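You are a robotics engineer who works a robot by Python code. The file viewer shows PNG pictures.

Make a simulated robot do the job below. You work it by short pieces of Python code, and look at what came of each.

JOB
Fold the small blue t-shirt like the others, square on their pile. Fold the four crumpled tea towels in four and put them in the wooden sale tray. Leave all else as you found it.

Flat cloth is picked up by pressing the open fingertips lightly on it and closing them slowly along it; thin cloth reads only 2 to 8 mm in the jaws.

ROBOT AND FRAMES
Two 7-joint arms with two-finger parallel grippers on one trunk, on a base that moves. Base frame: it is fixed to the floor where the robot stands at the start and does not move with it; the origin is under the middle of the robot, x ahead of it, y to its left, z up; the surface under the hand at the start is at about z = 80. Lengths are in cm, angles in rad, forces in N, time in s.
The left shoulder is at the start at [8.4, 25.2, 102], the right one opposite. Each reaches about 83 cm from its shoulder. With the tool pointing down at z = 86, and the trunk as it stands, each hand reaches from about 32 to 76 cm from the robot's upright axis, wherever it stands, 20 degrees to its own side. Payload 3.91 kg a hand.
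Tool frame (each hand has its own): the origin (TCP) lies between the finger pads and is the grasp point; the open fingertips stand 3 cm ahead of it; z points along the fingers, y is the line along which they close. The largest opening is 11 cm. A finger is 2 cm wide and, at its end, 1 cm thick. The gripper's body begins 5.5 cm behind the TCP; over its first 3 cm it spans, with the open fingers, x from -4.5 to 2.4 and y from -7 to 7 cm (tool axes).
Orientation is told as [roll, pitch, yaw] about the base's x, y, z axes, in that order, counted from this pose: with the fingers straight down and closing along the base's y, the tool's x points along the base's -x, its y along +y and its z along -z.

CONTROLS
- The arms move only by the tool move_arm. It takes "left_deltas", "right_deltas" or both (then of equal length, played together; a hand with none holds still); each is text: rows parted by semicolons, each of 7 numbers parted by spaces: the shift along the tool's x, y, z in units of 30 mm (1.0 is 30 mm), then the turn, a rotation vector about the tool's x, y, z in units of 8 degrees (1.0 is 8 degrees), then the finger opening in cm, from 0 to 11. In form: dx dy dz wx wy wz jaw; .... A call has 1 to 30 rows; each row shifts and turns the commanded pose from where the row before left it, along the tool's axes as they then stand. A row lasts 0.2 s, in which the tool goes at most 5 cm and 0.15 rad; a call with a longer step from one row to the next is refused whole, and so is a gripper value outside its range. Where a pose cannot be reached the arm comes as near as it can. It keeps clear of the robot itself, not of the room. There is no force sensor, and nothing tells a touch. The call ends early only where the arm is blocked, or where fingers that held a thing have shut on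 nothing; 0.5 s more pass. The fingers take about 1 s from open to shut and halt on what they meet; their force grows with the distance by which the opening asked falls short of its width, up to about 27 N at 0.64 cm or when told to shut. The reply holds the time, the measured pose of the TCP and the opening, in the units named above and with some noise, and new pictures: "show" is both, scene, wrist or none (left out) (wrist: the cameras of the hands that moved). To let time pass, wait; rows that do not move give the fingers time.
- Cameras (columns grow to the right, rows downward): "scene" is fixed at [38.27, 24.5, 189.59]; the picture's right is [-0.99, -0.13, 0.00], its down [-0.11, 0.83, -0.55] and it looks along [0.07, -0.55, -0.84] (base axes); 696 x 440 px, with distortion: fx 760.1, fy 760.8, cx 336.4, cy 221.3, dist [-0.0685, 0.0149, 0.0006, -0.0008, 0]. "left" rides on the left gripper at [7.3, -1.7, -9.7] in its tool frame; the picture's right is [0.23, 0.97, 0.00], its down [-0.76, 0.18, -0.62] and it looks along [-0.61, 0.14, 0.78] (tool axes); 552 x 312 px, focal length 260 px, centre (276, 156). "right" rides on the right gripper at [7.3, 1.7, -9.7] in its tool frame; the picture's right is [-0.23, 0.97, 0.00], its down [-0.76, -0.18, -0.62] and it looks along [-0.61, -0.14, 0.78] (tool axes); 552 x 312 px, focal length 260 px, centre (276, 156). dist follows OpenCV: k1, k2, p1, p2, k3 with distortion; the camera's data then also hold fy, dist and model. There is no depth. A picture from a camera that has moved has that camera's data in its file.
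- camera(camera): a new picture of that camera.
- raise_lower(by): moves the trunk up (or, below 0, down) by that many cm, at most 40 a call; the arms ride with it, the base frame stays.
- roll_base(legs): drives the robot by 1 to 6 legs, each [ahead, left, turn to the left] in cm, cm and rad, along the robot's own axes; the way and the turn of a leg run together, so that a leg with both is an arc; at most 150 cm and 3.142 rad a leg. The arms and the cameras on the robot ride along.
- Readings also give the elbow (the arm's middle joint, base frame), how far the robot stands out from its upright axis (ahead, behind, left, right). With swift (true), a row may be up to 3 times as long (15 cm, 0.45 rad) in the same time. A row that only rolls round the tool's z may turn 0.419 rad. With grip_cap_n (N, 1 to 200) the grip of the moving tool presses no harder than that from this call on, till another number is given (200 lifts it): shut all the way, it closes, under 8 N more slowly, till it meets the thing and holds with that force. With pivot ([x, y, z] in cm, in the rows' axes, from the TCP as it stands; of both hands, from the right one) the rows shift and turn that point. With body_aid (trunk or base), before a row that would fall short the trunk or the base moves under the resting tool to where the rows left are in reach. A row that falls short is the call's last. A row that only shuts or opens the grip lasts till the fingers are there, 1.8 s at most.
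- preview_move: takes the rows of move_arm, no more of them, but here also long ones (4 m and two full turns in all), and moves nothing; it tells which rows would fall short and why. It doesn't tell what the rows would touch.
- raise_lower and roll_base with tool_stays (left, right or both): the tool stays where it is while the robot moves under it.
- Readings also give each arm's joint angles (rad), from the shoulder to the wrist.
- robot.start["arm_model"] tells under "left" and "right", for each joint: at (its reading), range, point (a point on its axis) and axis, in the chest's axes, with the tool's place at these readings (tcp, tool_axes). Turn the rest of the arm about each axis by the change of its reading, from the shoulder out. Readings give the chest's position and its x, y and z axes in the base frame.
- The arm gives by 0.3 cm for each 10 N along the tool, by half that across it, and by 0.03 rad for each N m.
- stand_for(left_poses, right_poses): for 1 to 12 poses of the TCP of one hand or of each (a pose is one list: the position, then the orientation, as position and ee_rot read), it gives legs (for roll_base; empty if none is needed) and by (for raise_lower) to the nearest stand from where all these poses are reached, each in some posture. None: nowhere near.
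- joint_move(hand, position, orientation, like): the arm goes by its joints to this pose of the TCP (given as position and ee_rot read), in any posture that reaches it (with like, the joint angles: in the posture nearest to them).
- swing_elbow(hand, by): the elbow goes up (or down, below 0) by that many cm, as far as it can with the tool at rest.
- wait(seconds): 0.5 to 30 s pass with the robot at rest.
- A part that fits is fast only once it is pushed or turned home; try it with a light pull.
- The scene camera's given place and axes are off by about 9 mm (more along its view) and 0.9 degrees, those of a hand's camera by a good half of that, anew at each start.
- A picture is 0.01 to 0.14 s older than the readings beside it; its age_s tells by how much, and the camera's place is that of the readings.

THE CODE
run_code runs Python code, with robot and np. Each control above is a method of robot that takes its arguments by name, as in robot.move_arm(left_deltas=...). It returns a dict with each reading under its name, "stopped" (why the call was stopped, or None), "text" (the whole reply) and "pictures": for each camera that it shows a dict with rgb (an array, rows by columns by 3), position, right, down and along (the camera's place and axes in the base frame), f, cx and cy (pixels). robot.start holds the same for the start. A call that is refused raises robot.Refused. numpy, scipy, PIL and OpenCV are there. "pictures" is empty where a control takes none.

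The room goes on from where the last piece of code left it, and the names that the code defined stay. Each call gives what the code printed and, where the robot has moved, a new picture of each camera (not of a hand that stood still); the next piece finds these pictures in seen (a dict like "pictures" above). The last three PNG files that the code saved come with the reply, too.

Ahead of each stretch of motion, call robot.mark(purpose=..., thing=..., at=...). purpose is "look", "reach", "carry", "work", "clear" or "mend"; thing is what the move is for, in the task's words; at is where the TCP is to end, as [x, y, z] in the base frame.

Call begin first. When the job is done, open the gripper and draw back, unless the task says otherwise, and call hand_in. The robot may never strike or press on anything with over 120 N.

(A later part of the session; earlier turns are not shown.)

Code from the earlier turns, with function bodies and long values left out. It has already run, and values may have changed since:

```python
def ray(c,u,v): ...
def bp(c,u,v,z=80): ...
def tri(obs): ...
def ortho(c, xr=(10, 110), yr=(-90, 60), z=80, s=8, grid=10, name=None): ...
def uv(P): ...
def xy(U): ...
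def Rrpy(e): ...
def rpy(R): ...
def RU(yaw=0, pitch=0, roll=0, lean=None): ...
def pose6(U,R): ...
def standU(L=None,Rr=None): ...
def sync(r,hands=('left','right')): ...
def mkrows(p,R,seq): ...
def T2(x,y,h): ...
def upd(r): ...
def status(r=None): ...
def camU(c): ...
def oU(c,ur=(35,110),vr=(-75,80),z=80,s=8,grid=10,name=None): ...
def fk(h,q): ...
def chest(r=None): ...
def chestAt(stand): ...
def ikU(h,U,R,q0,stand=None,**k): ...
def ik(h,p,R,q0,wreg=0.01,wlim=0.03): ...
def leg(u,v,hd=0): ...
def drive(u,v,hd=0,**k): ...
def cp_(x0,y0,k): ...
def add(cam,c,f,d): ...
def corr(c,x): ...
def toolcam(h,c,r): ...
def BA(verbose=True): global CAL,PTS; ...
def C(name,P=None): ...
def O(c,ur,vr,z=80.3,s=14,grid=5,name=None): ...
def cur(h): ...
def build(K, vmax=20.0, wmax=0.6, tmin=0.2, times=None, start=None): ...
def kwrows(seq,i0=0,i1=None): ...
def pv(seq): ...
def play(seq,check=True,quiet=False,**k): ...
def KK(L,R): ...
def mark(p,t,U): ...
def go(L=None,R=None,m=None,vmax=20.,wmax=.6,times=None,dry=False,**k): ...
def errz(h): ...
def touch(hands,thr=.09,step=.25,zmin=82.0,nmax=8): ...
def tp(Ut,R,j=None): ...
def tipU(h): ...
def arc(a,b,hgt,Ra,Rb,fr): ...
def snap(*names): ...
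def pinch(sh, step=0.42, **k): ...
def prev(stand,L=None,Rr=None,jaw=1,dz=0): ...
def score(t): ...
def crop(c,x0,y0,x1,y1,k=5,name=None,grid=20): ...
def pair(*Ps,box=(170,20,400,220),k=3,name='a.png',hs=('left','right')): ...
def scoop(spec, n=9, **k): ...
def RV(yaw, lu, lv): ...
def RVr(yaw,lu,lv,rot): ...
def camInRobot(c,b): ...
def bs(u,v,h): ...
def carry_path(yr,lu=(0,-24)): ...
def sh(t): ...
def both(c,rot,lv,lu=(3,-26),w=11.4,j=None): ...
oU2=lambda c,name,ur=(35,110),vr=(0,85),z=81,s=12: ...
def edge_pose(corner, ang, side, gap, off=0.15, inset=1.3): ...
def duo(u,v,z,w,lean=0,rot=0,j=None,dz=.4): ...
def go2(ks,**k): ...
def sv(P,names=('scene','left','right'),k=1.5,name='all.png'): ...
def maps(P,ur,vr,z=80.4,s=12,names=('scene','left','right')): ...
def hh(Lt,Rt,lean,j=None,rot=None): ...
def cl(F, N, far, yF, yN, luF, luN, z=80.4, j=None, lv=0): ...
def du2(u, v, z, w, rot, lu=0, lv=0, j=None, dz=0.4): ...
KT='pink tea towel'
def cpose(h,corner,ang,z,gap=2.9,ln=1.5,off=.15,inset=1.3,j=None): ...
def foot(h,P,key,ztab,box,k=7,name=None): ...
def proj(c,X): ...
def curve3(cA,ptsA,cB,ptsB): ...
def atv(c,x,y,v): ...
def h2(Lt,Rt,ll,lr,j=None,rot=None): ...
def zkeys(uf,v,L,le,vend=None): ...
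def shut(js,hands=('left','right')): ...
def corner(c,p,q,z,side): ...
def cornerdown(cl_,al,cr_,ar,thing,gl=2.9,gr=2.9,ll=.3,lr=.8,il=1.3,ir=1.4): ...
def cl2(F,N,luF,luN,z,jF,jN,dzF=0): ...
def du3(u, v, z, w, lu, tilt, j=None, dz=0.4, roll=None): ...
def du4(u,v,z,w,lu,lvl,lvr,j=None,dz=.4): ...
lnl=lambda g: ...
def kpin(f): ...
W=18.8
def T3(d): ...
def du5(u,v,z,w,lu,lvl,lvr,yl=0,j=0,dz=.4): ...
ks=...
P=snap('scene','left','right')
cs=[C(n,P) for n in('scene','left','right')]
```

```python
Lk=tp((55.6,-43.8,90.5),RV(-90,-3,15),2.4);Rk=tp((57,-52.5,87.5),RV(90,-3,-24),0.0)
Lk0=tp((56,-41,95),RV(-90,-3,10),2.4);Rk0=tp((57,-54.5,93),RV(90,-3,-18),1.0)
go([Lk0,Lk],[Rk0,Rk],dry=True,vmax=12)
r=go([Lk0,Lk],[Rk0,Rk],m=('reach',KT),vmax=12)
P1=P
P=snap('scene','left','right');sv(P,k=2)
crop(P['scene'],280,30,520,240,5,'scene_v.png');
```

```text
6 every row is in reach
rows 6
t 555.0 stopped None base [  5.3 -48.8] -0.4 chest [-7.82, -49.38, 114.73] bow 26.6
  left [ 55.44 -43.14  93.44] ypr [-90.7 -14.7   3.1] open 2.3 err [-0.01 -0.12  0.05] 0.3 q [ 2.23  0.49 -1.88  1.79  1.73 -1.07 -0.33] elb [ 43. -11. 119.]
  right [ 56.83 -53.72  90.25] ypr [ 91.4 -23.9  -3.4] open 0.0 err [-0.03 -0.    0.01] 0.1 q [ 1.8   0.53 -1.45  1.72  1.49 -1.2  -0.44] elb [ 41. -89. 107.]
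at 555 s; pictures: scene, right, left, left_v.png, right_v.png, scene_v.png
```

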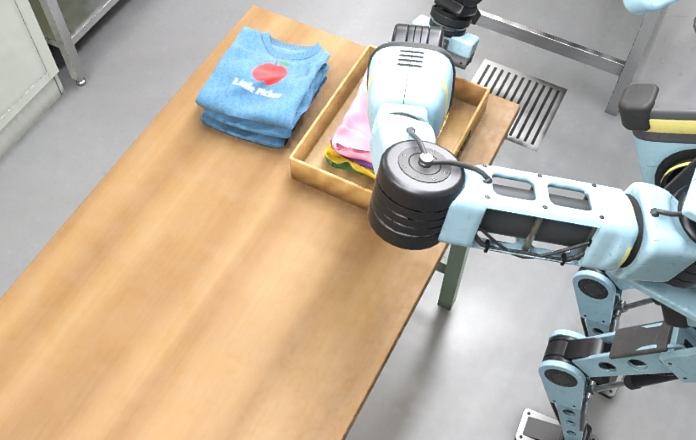

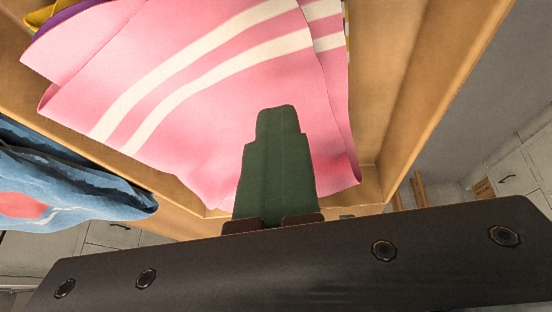

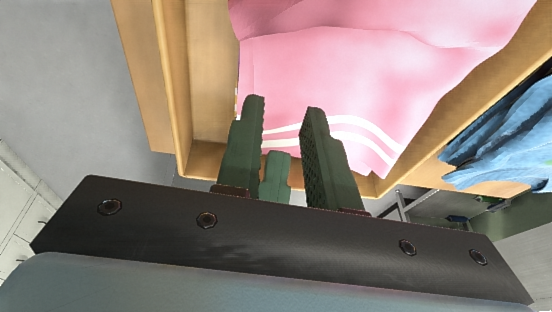

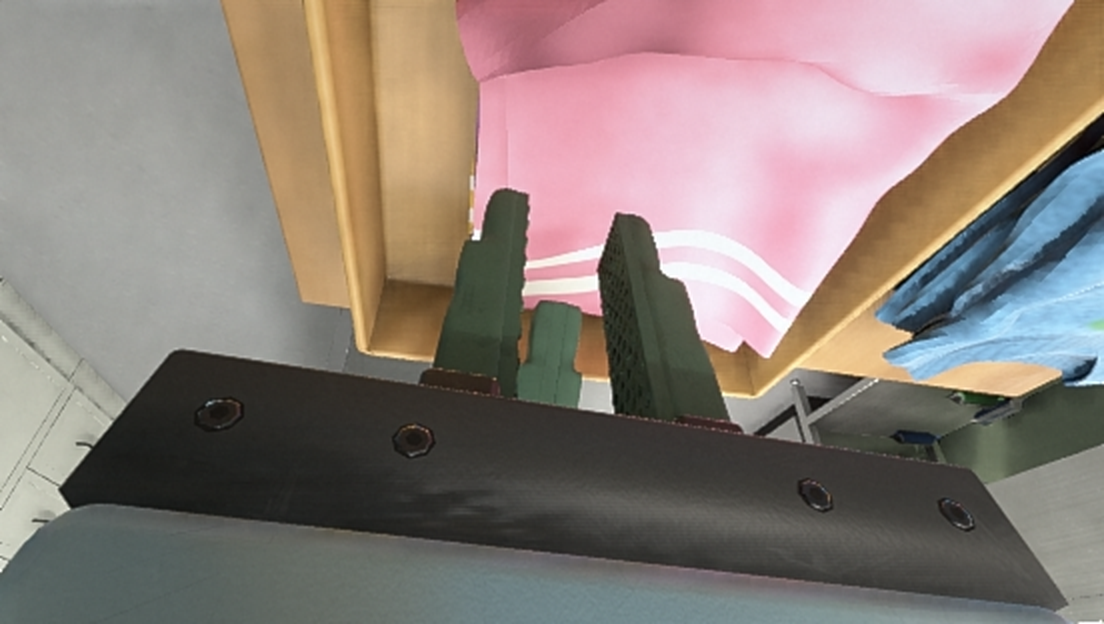

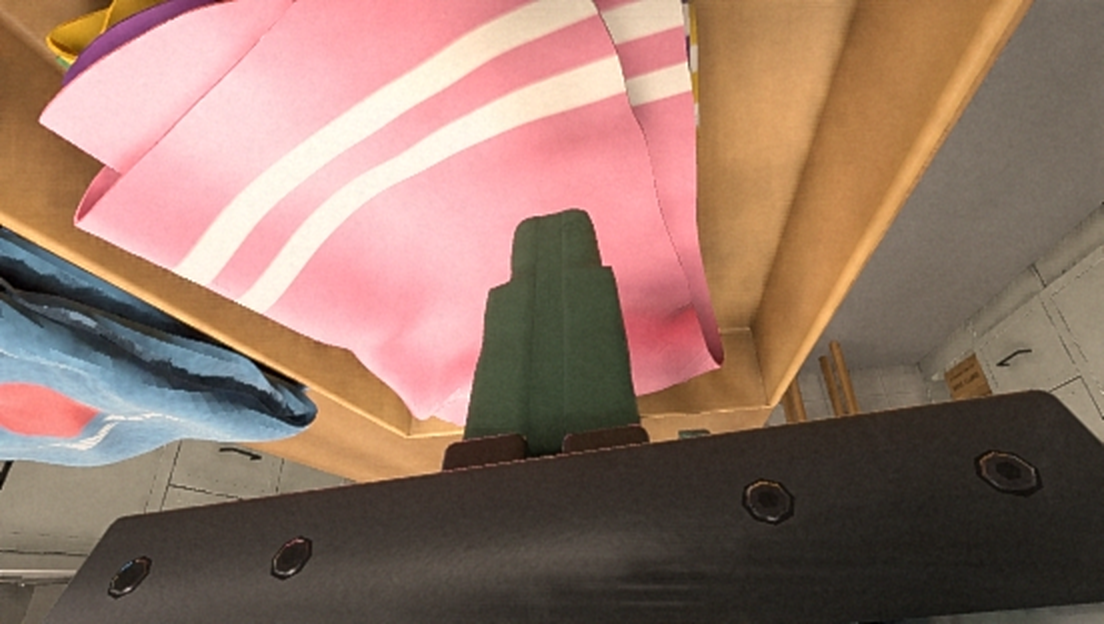

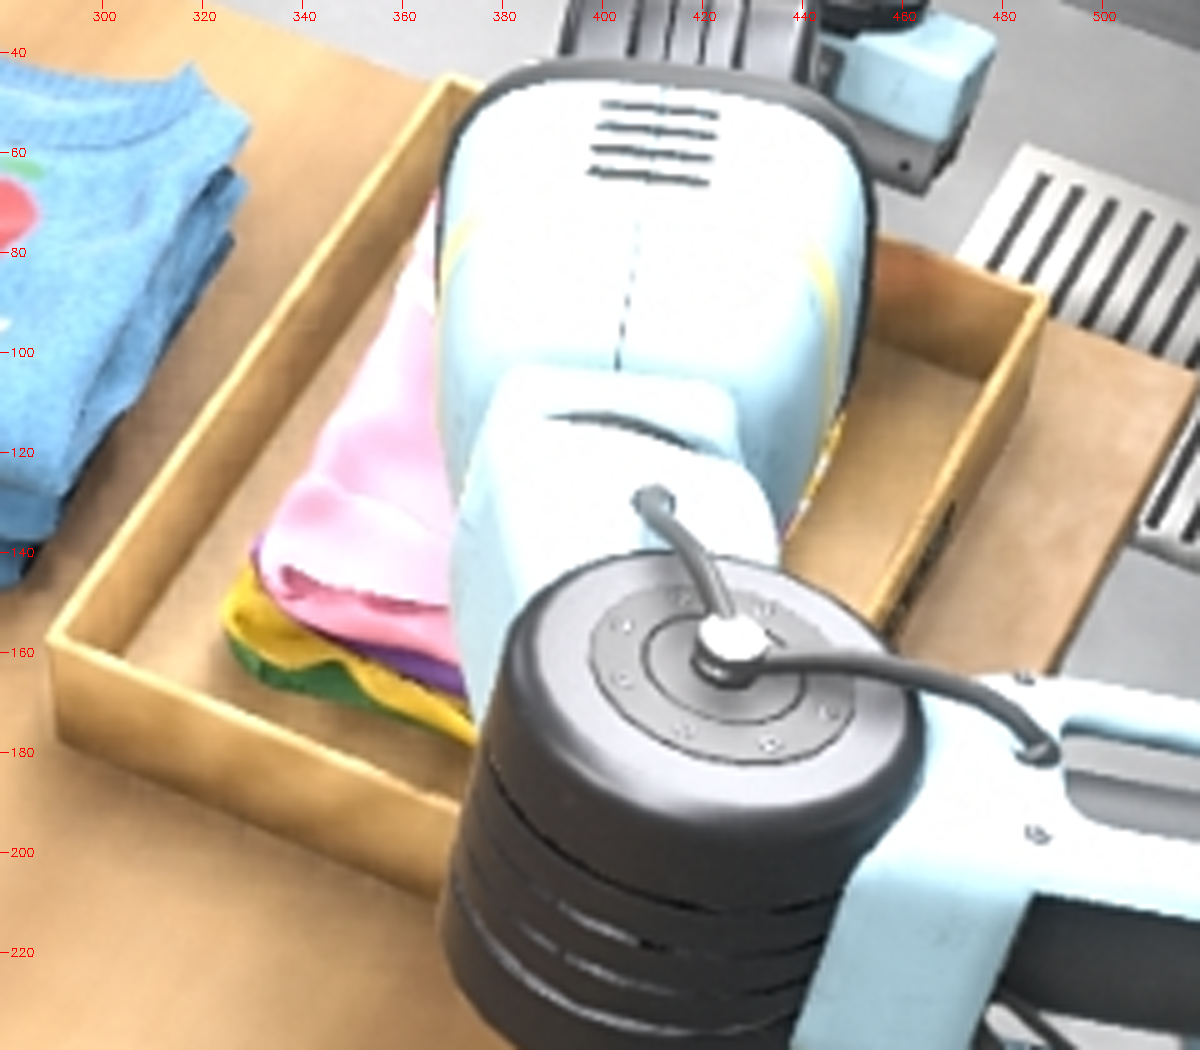

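```python
cl1=C('left',P1);cl_=C('left',P);cr_=C('right',P);cr1=C('right',P1)
crop(P['right'],300,120,380,200,10,'f_right.png');crop(P['left'],210,0,330,70,8,'f_left.png')
print('tube end',tri([(cl1,212,88),(cr_,361,180)]))
print('tube top',tri([(cl1,216,103),(cr_,359,184),(cl_,238,39)]))
print('stripe end top layer',tri([(cr1,312,51),(cr_,312,44)]))
print('hem corner far',tri([(cr1,171,84),(cr_,38,111),(cl_,384,179)]))
```

```text
tube end (array([ 51.70195391, -40.13307548,  86.59683427]), [0.1633254998053895, 0.1633254998053777])
tube top (array([ 52.3669589 , -41.47333585,  87.45805175]), [0.19541190642058212, 0.4033318873039947, 0.30714099449365057])
stripe end top layer (array([ 54.60104644, -55.28993086,  85.55731004]), [0.06300932574812354, 0.06300932574813624])
hem corner far (array([ 69.77322435, -54.9939272 ,  86.21777994]), [0.35022901392277495, 0.044328449582189955, 0.3127068490030185])
at 555 s; pictures: f_right.png, f_left.png
```

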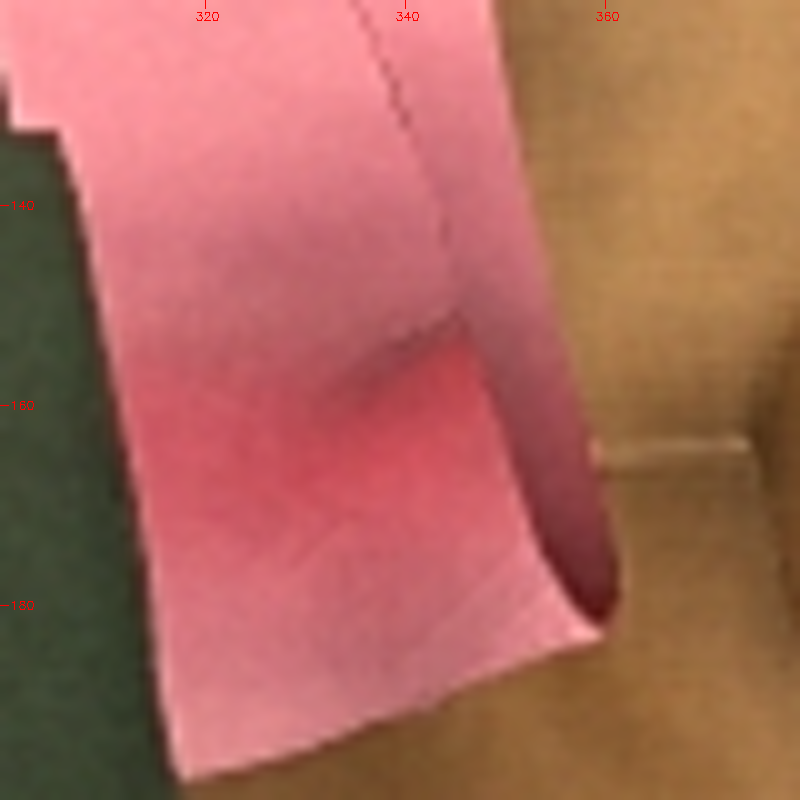

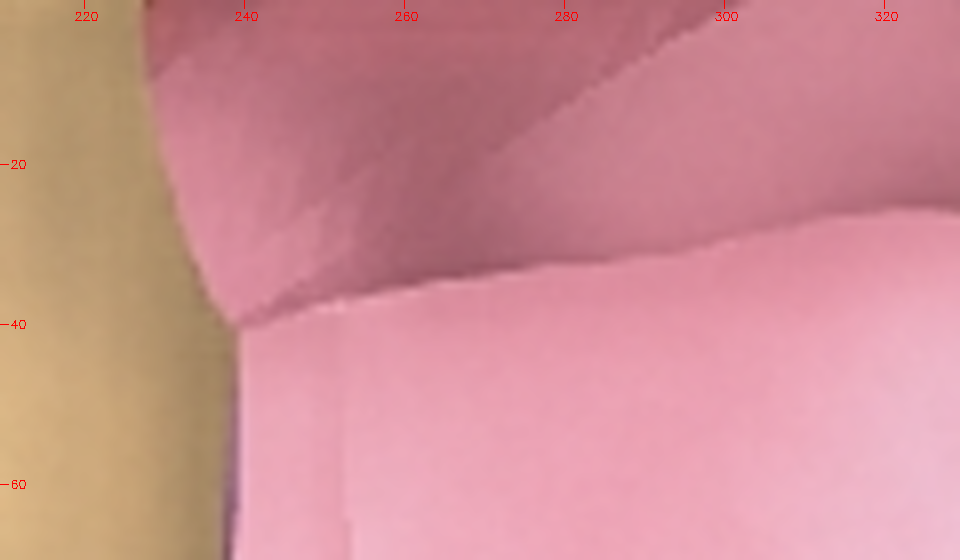

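```python
RL=RV(-90,-3,15);RR=RV(90,-3,-24)
Lk=tp((55.0,-44.8,85.9),RL,2.3);Rk=tp((57,-52.5,84.3),RR,0.0)
Lk0=tp((55.2,-44.8,88.3),RL,2.3);Rk0=tp((57,-52.5,86),RR,0.0)
go([Lk0,Lk],[Rk0,Rk],dry=True,vmax=5)
r=go([Lk0,Lk],[Rk0,Rk],m=('reach',KT),vmax=5)
P=snap('scene','left','right');sv(P,k=2)
```

```text
5 every row is in reach
rows 5
t 556.4 stopped None base [  5.3 -48.8] -0.4 chest [-7.81, -49.39, 114.73] bow 26.6
  left [ 54.87 -44.1   88.8 ] ypr [-90.7 -14.6   3.1] open 2.3 err [ 0.02 -0.08  0.01] 0.4 q [ 2.15  0.46 -1.91  1.78  1.63 -1.   -0.28] elb [ 43. -12. 116.]
  right [ 56.88 -53.79  87.03] ypr [ 91.3 -23.8  -3.3] open 0.0 err [ 0.03 -0.06 -0.01] 0.2 q [ 1.75  0.52 -1.47  1.69  1.45 -1.16 -0.46] elb [ 41. -88. 106.]
at 556 s; pictures: scene, right, left, scene_v.png, left_v.png, right_v.png
```

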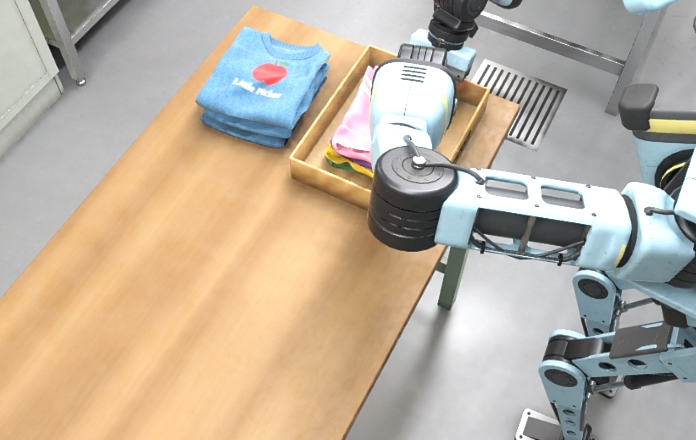

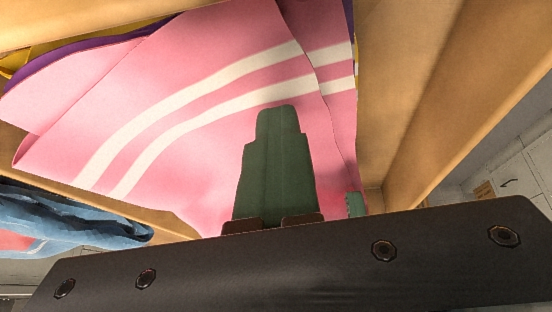

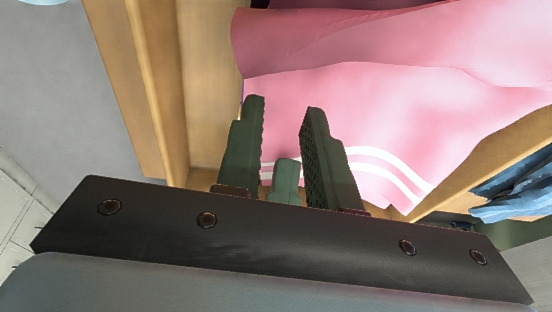

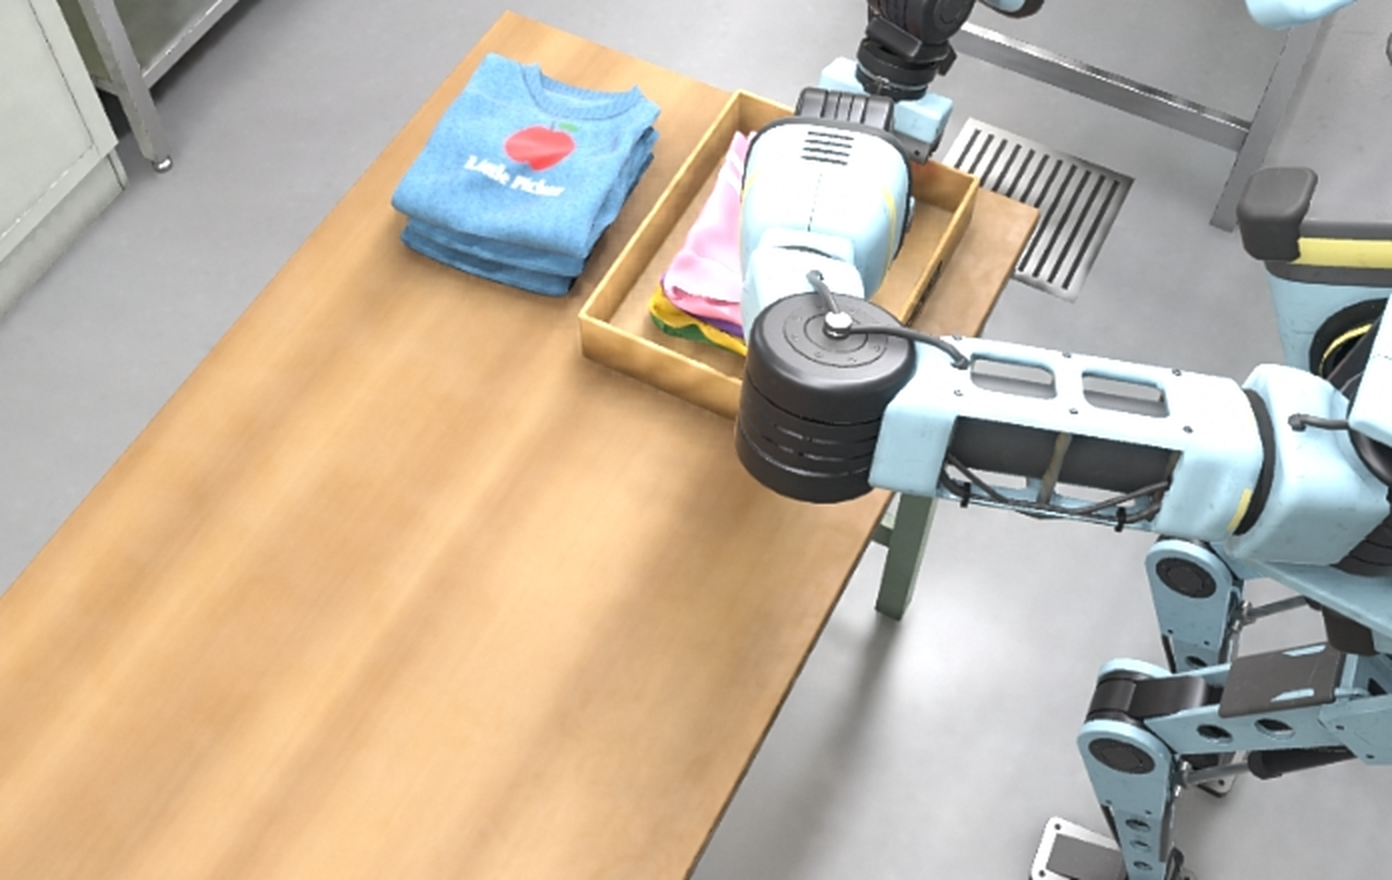

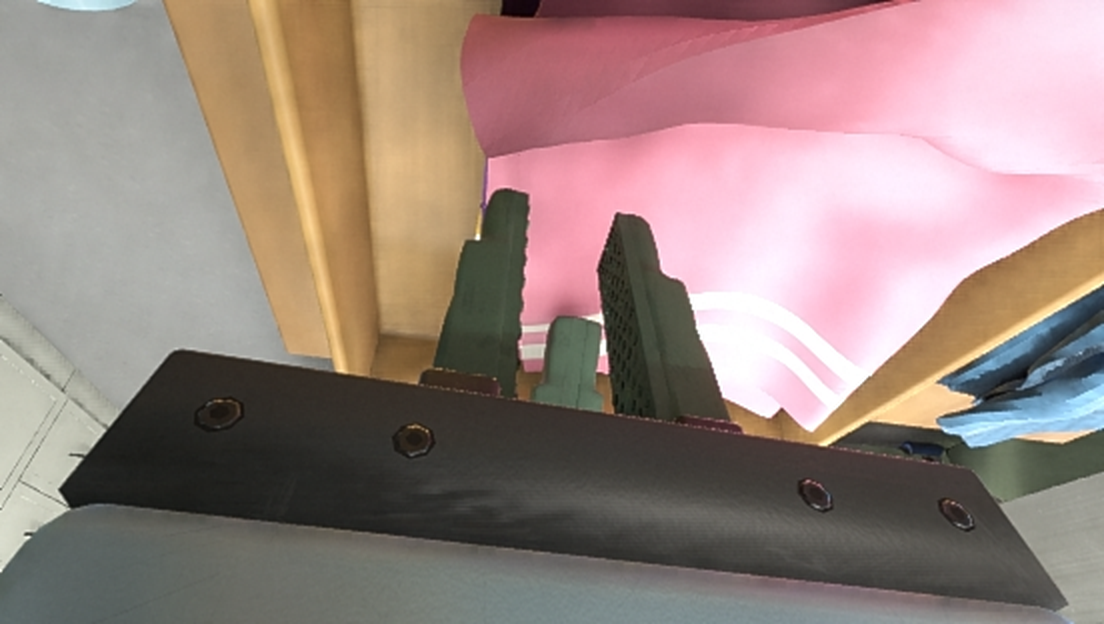

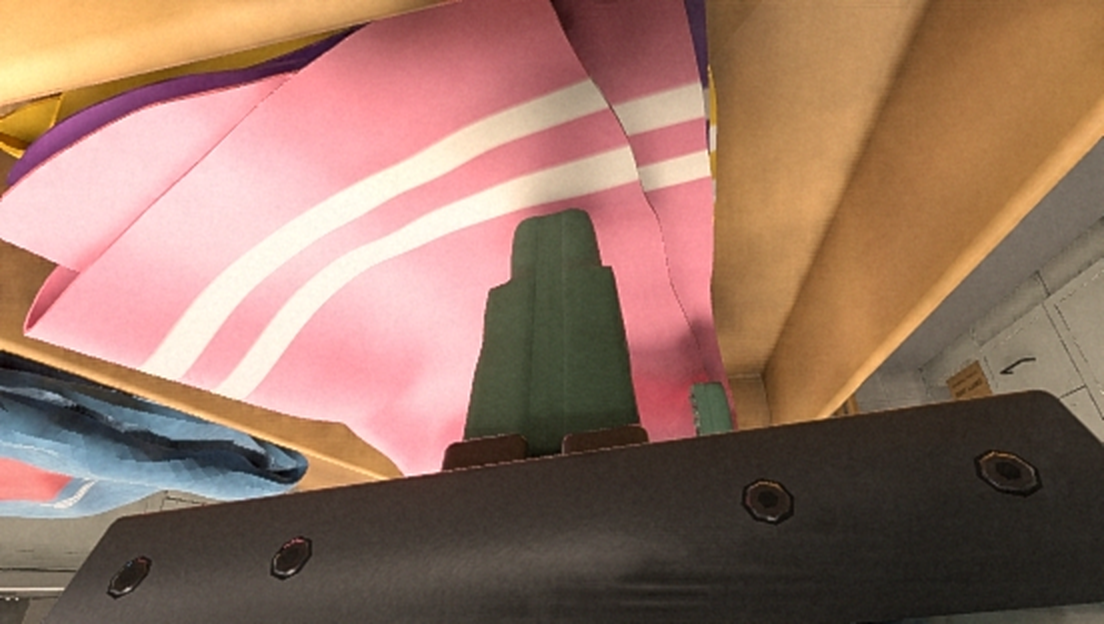

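```python
Rk=tp((57,-52.5,83.7),RR,0.0)
Ls=[tp(p,RL,2.3) for p in[(55.4,-44.2,85.7),(55.4,-41.5,85.8),(55.4,-38.8,86.1)]]
r=go(Ls,[Rk]*3,m=('work',KT),times=[.6,.8,.8])
P=snap('scene','left','right');sv(P,k=2)
```

```text
rows 11
t 559.0 stopped None base [  5.3 -48.8] -0.4 chest [-7.77, -49.38, 114.64] bow 26.7
  left [ 55.19 -38.09  89.02] ypr [-90.7 -14.8   3.2] open 2.3 err [-0.06 -0.07  0.03] 0.3 q [ 2.16  0.62 -1.93  1.84  1.65 -1.01 -0.39] elb [ 41.  -7. 116.]
  right [ 56.89 -53.78  86.46] ypr [ 91.3 -23.8  -3.4] open 0.0 err [ 0.04 -0.06  0.02] 0.2 q [ 1.74  0.52 -1.47  1.69  1.44 -1.15 -0.46] elb [ 41. -88. 105.]
at 559 s; pictures: scene, right, left, scene_v.png, left_v.png, right_v.png
```

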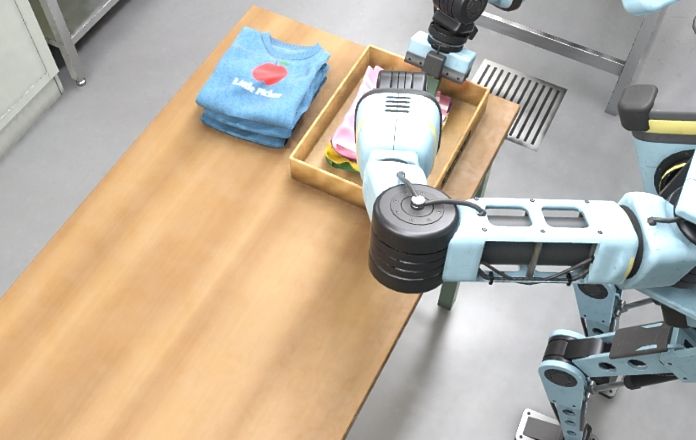

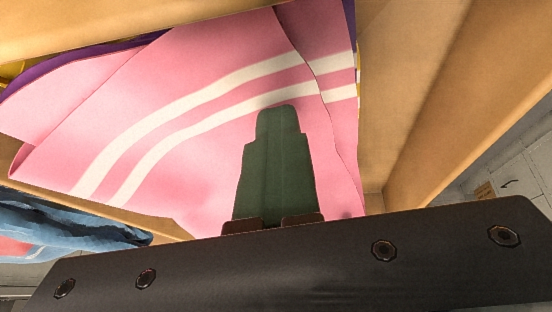

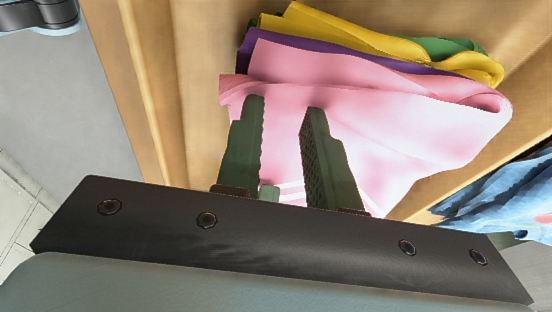

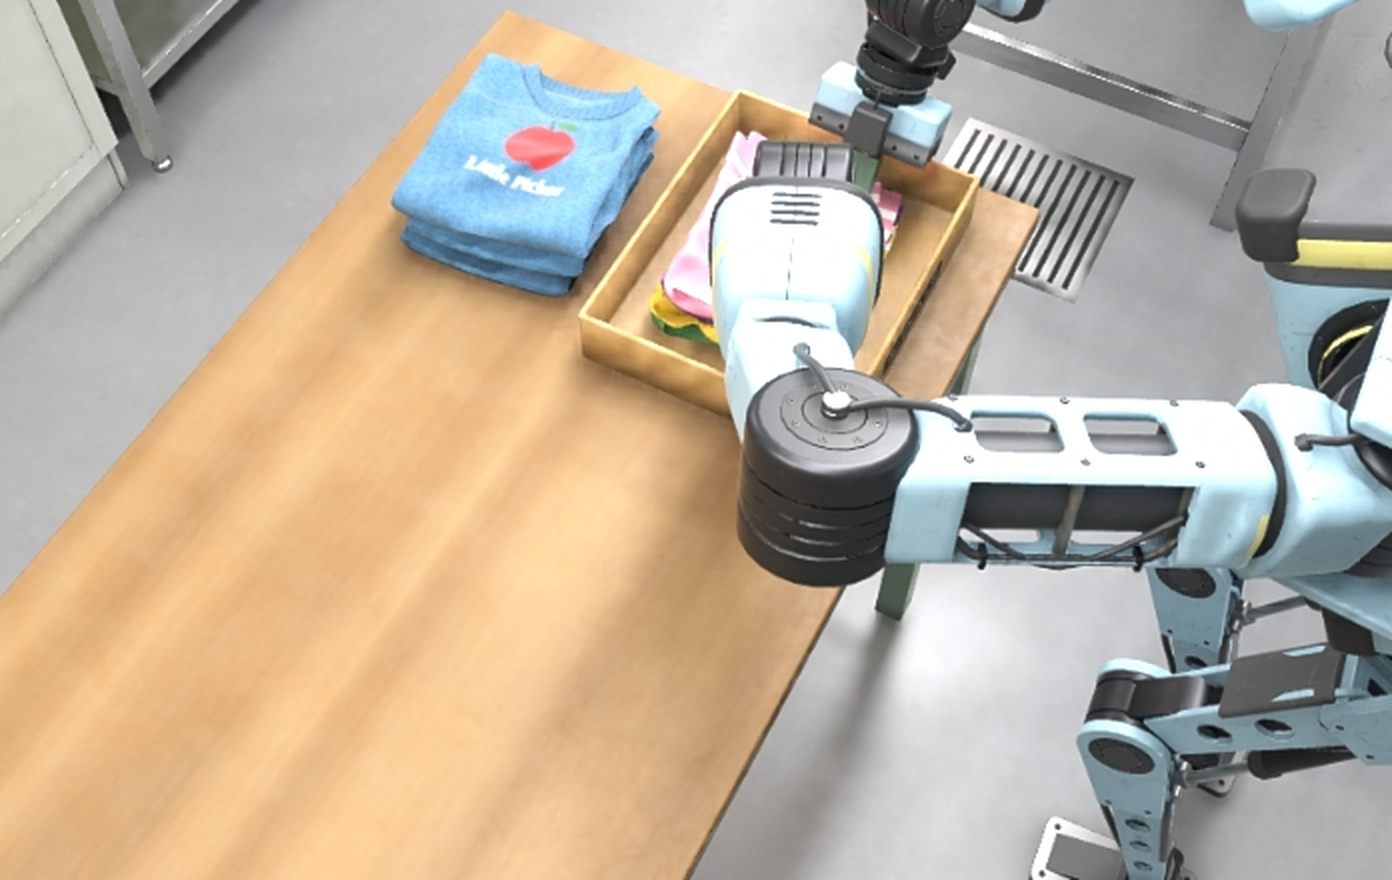

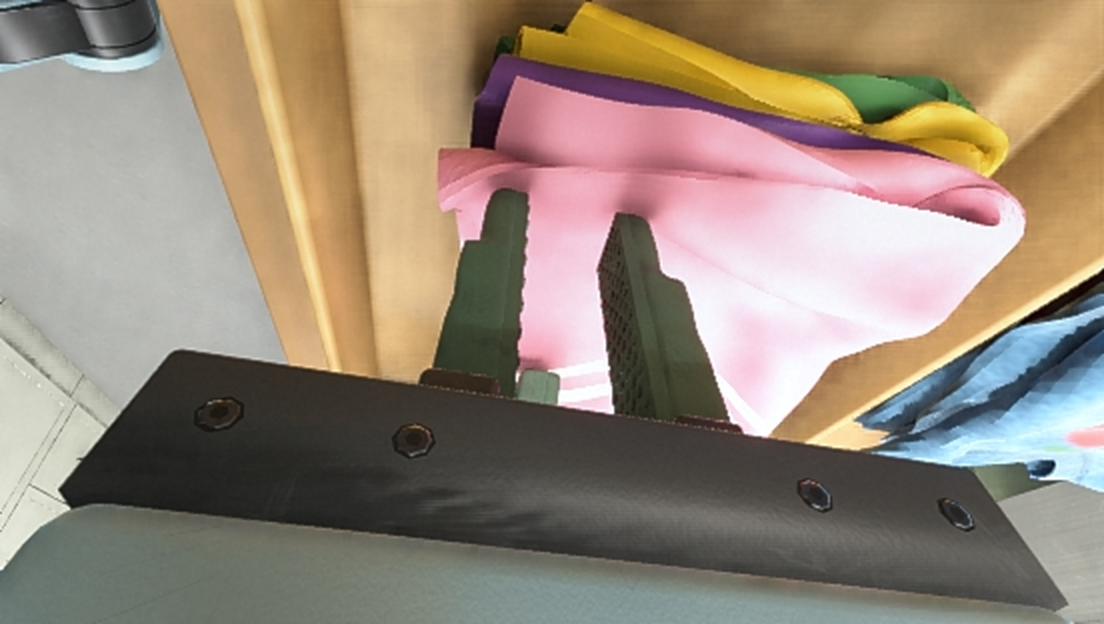

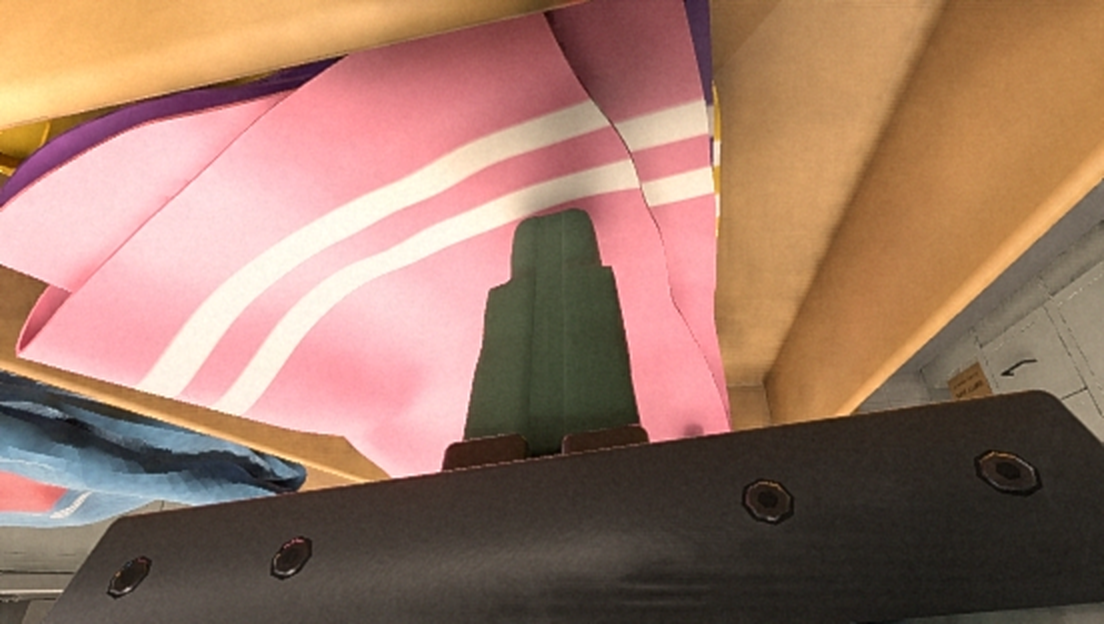

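```python
r=go([tp((55.4,-37.5,85.7),RL,2.3)],[Rk],m=('work',KT),times=[.6],quiet=True)
Ls=[tp((55.4,-37.2,88.5),RL,2.3),tp((55,-35,99.5),RV(-90,-3,0),5)]
Rs=[tp((57,-52.7,87),RR,0),tp((55,-57,99.5),RV(90,-3,-5),5)]
r=go(Ls,Rs,m=('clear',KT),times=[.6,1.2])
P=snap('scene','left','right');sv(P,k=2)
cs=[C(n,P) for n in('scene','left','right')]
O(cs[1],(46,74),(-62,-28),85.5,30,2,'o_left.png');O(cs[2],(46,74),(-62,-28),84.8,30,2,'o_right.png')
```

```text
rows 9
t 562.4 stopped None base [  5.3 -48.8] -0.4 chest [-7.8, -49.38, 114.81] bow 26.6
  left [ 54.76 -35.06 102.6 ] ypr [-90.2  -0.1   3. ] open 4.98 err [-0.09 -0.06  0.1 ] 0.2 q [ 2.44  0.59 -1.86  1.83  1.84 -1.41 -0.39] elb [ 39.  -8. 125.]
  right [ 54.83 -57.37 102.48] ypr [90.2 -5.1 -3.1] open 5.01 err [-0.01 -0.11 -0.  ] 0.2 q [ 2.11  0.48 -1.44  1.76  1.64 -1.62 -0.29] elb [ 42. -87. 116.]
at 562 s; pictures: scene, right, left, right_v.png, o_left.png, o_right.png
```

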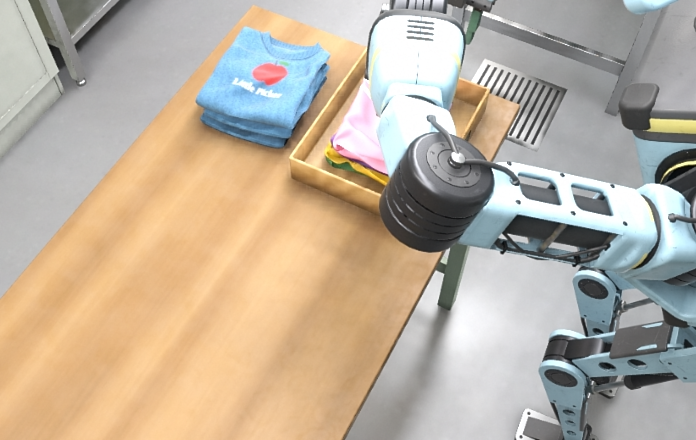

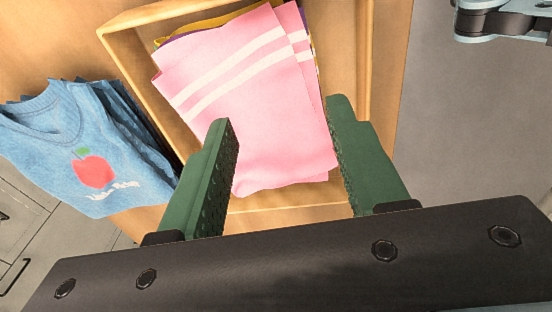

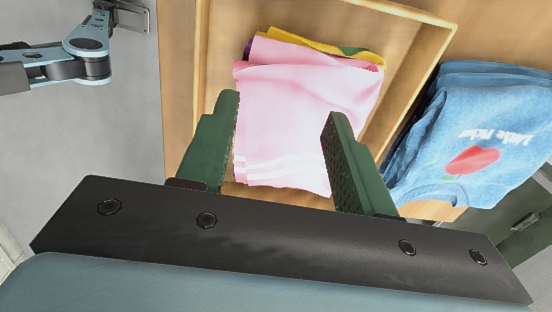

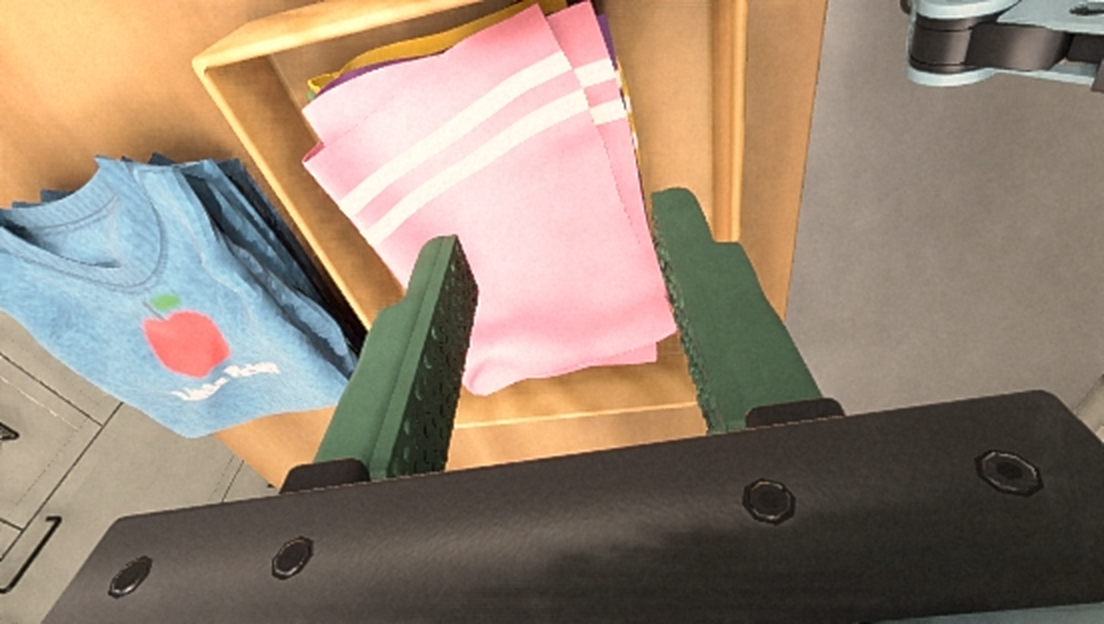

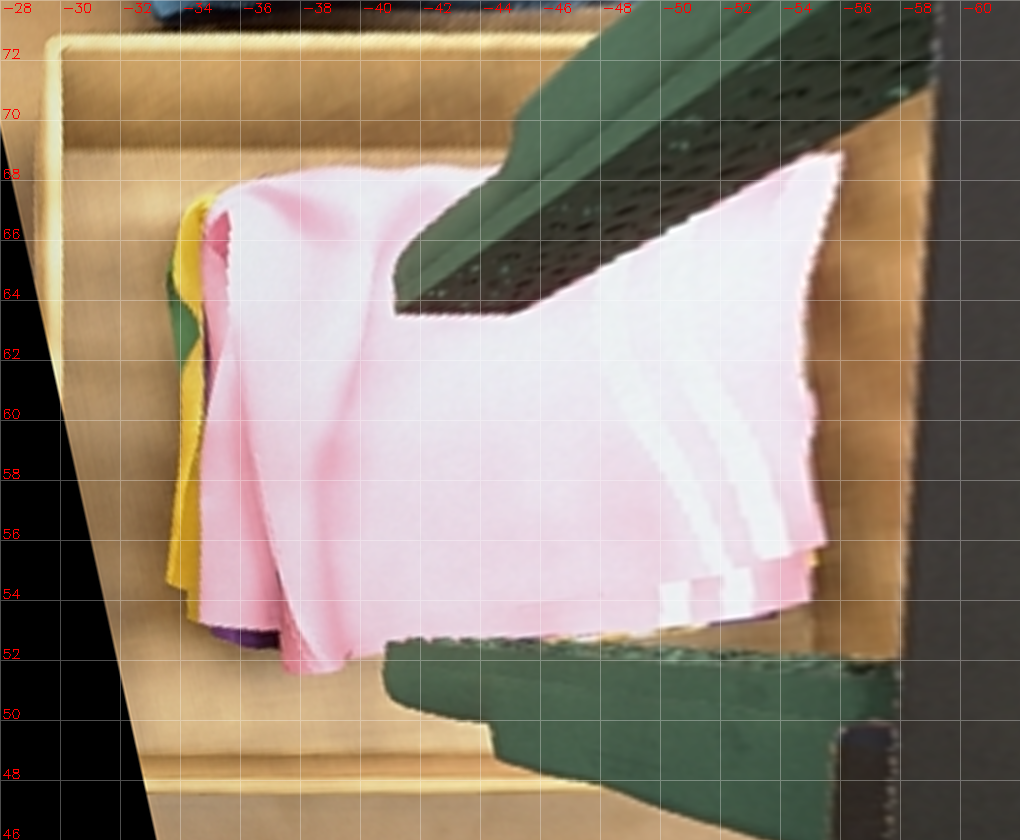

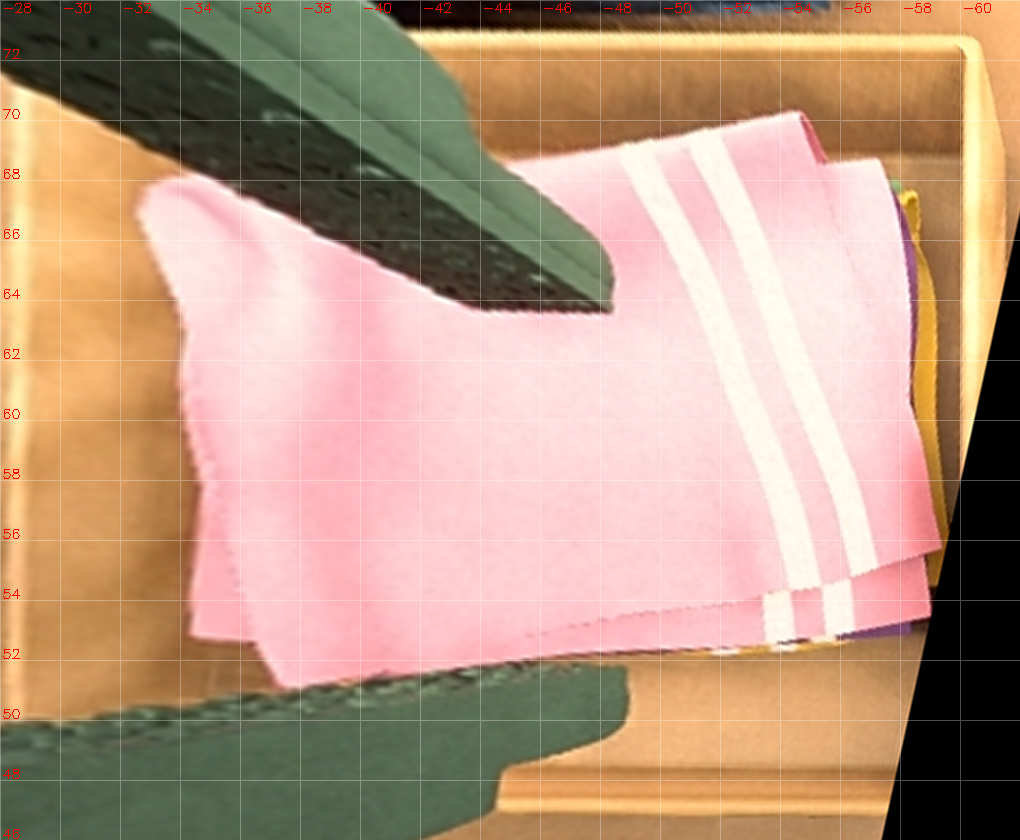

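```python
Ls=[tp((38,-27,103),RV(-75,-12,0),8)]
Rs=[tp((38,-66,103),RV(75,-12,0),8)]
go(Ls,Rs,dry=True,vmax=15)
r=go(Ls,Rs,m=('clear',KT),vmax=15)
P=snap('scene','left','right');sv(P,k=2)
crop(P['scene'],180,0,520,240,4,'scene_v.png');
```

```text
7 left hand would fall short: row 7 (row 7: joint 4 at its end (1 is at the shoulder); short by 1.6 cm and 0.035 rad; the last pose is in reach with the trunk moved by -5.0 cm; with body_aid the robot looks for a place from which the rows are in reach)
PREVIEW left hand would fall short: row 7 (row 7: joint 4 at its end (1 is at the shoulder); short by 1.6 cm and 0.035 rad; the last pose is in reach with the trunk moved by -5.0 cm; with body_aid the robot looks for a place from which the rows are in reach)
Traceback (most recent call last):
  File "code227", line 4, in <module>
    r=go(Ls,Rs,m=('clear',KT),vmax=15)
  File "code18", line 53, in go
    return play(seq,**k)
  File "code18", line 38, in play
    if 'short' in t: print('PREVIEW',t); raise Exception('would fall short')
                                         ^^^^^^^^^^^^^^^^^^^^^^^^^^^^^^^^^^^
Exception: would fall short
at 562 s; pictures: scene
```

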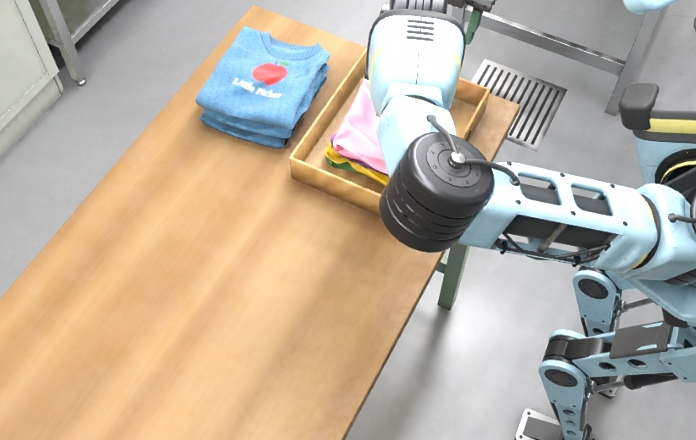

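```python
Ls=[tp((41,-31,102),RV(-85,-10,-8),8)]
Rs=[tp((41,-63,102),RV(85,-10,0),8)]
go(Ls,Rs,dry=True,vmax=15)
r=go(Ls,Rs,m=('clear',KT),vmax=15)
P=snap('scene','left','right');sv(P,k=2)
crop(P['scene'],180,0,520,240,4,'scene_v.png');
```

```text
6 every row is in reach
rows 6
t 564.2 stopped None base [  5.3 -48.8] -0.4 chest [-7.76, -49.41, 114.69] bow 26.7
  left [ 40.41 -31.5  104.91] ypr [-83.4   7.2  11. ] open 7.98 err [-0.07 -0.08 -0.02] 0.4 q [ 2.63  0.74 -1.8   2.41  1.82 -1.53  0.14] elb [ 35.  -4. 128.]
  right [ 40.5  -63.15 104.97] ypr [85.1 -1.  -9.8] open 8.01 err [ 0.02 -0.15  0.02] 0.2 q [ 2.22  0.71 -1.38  2.38  1.72 -1.7   0.19] elb [ 38. -94. 119.]
at 564 s; pictures: scene, right, left, left_v.png, right_v.png, scene_v.png
```

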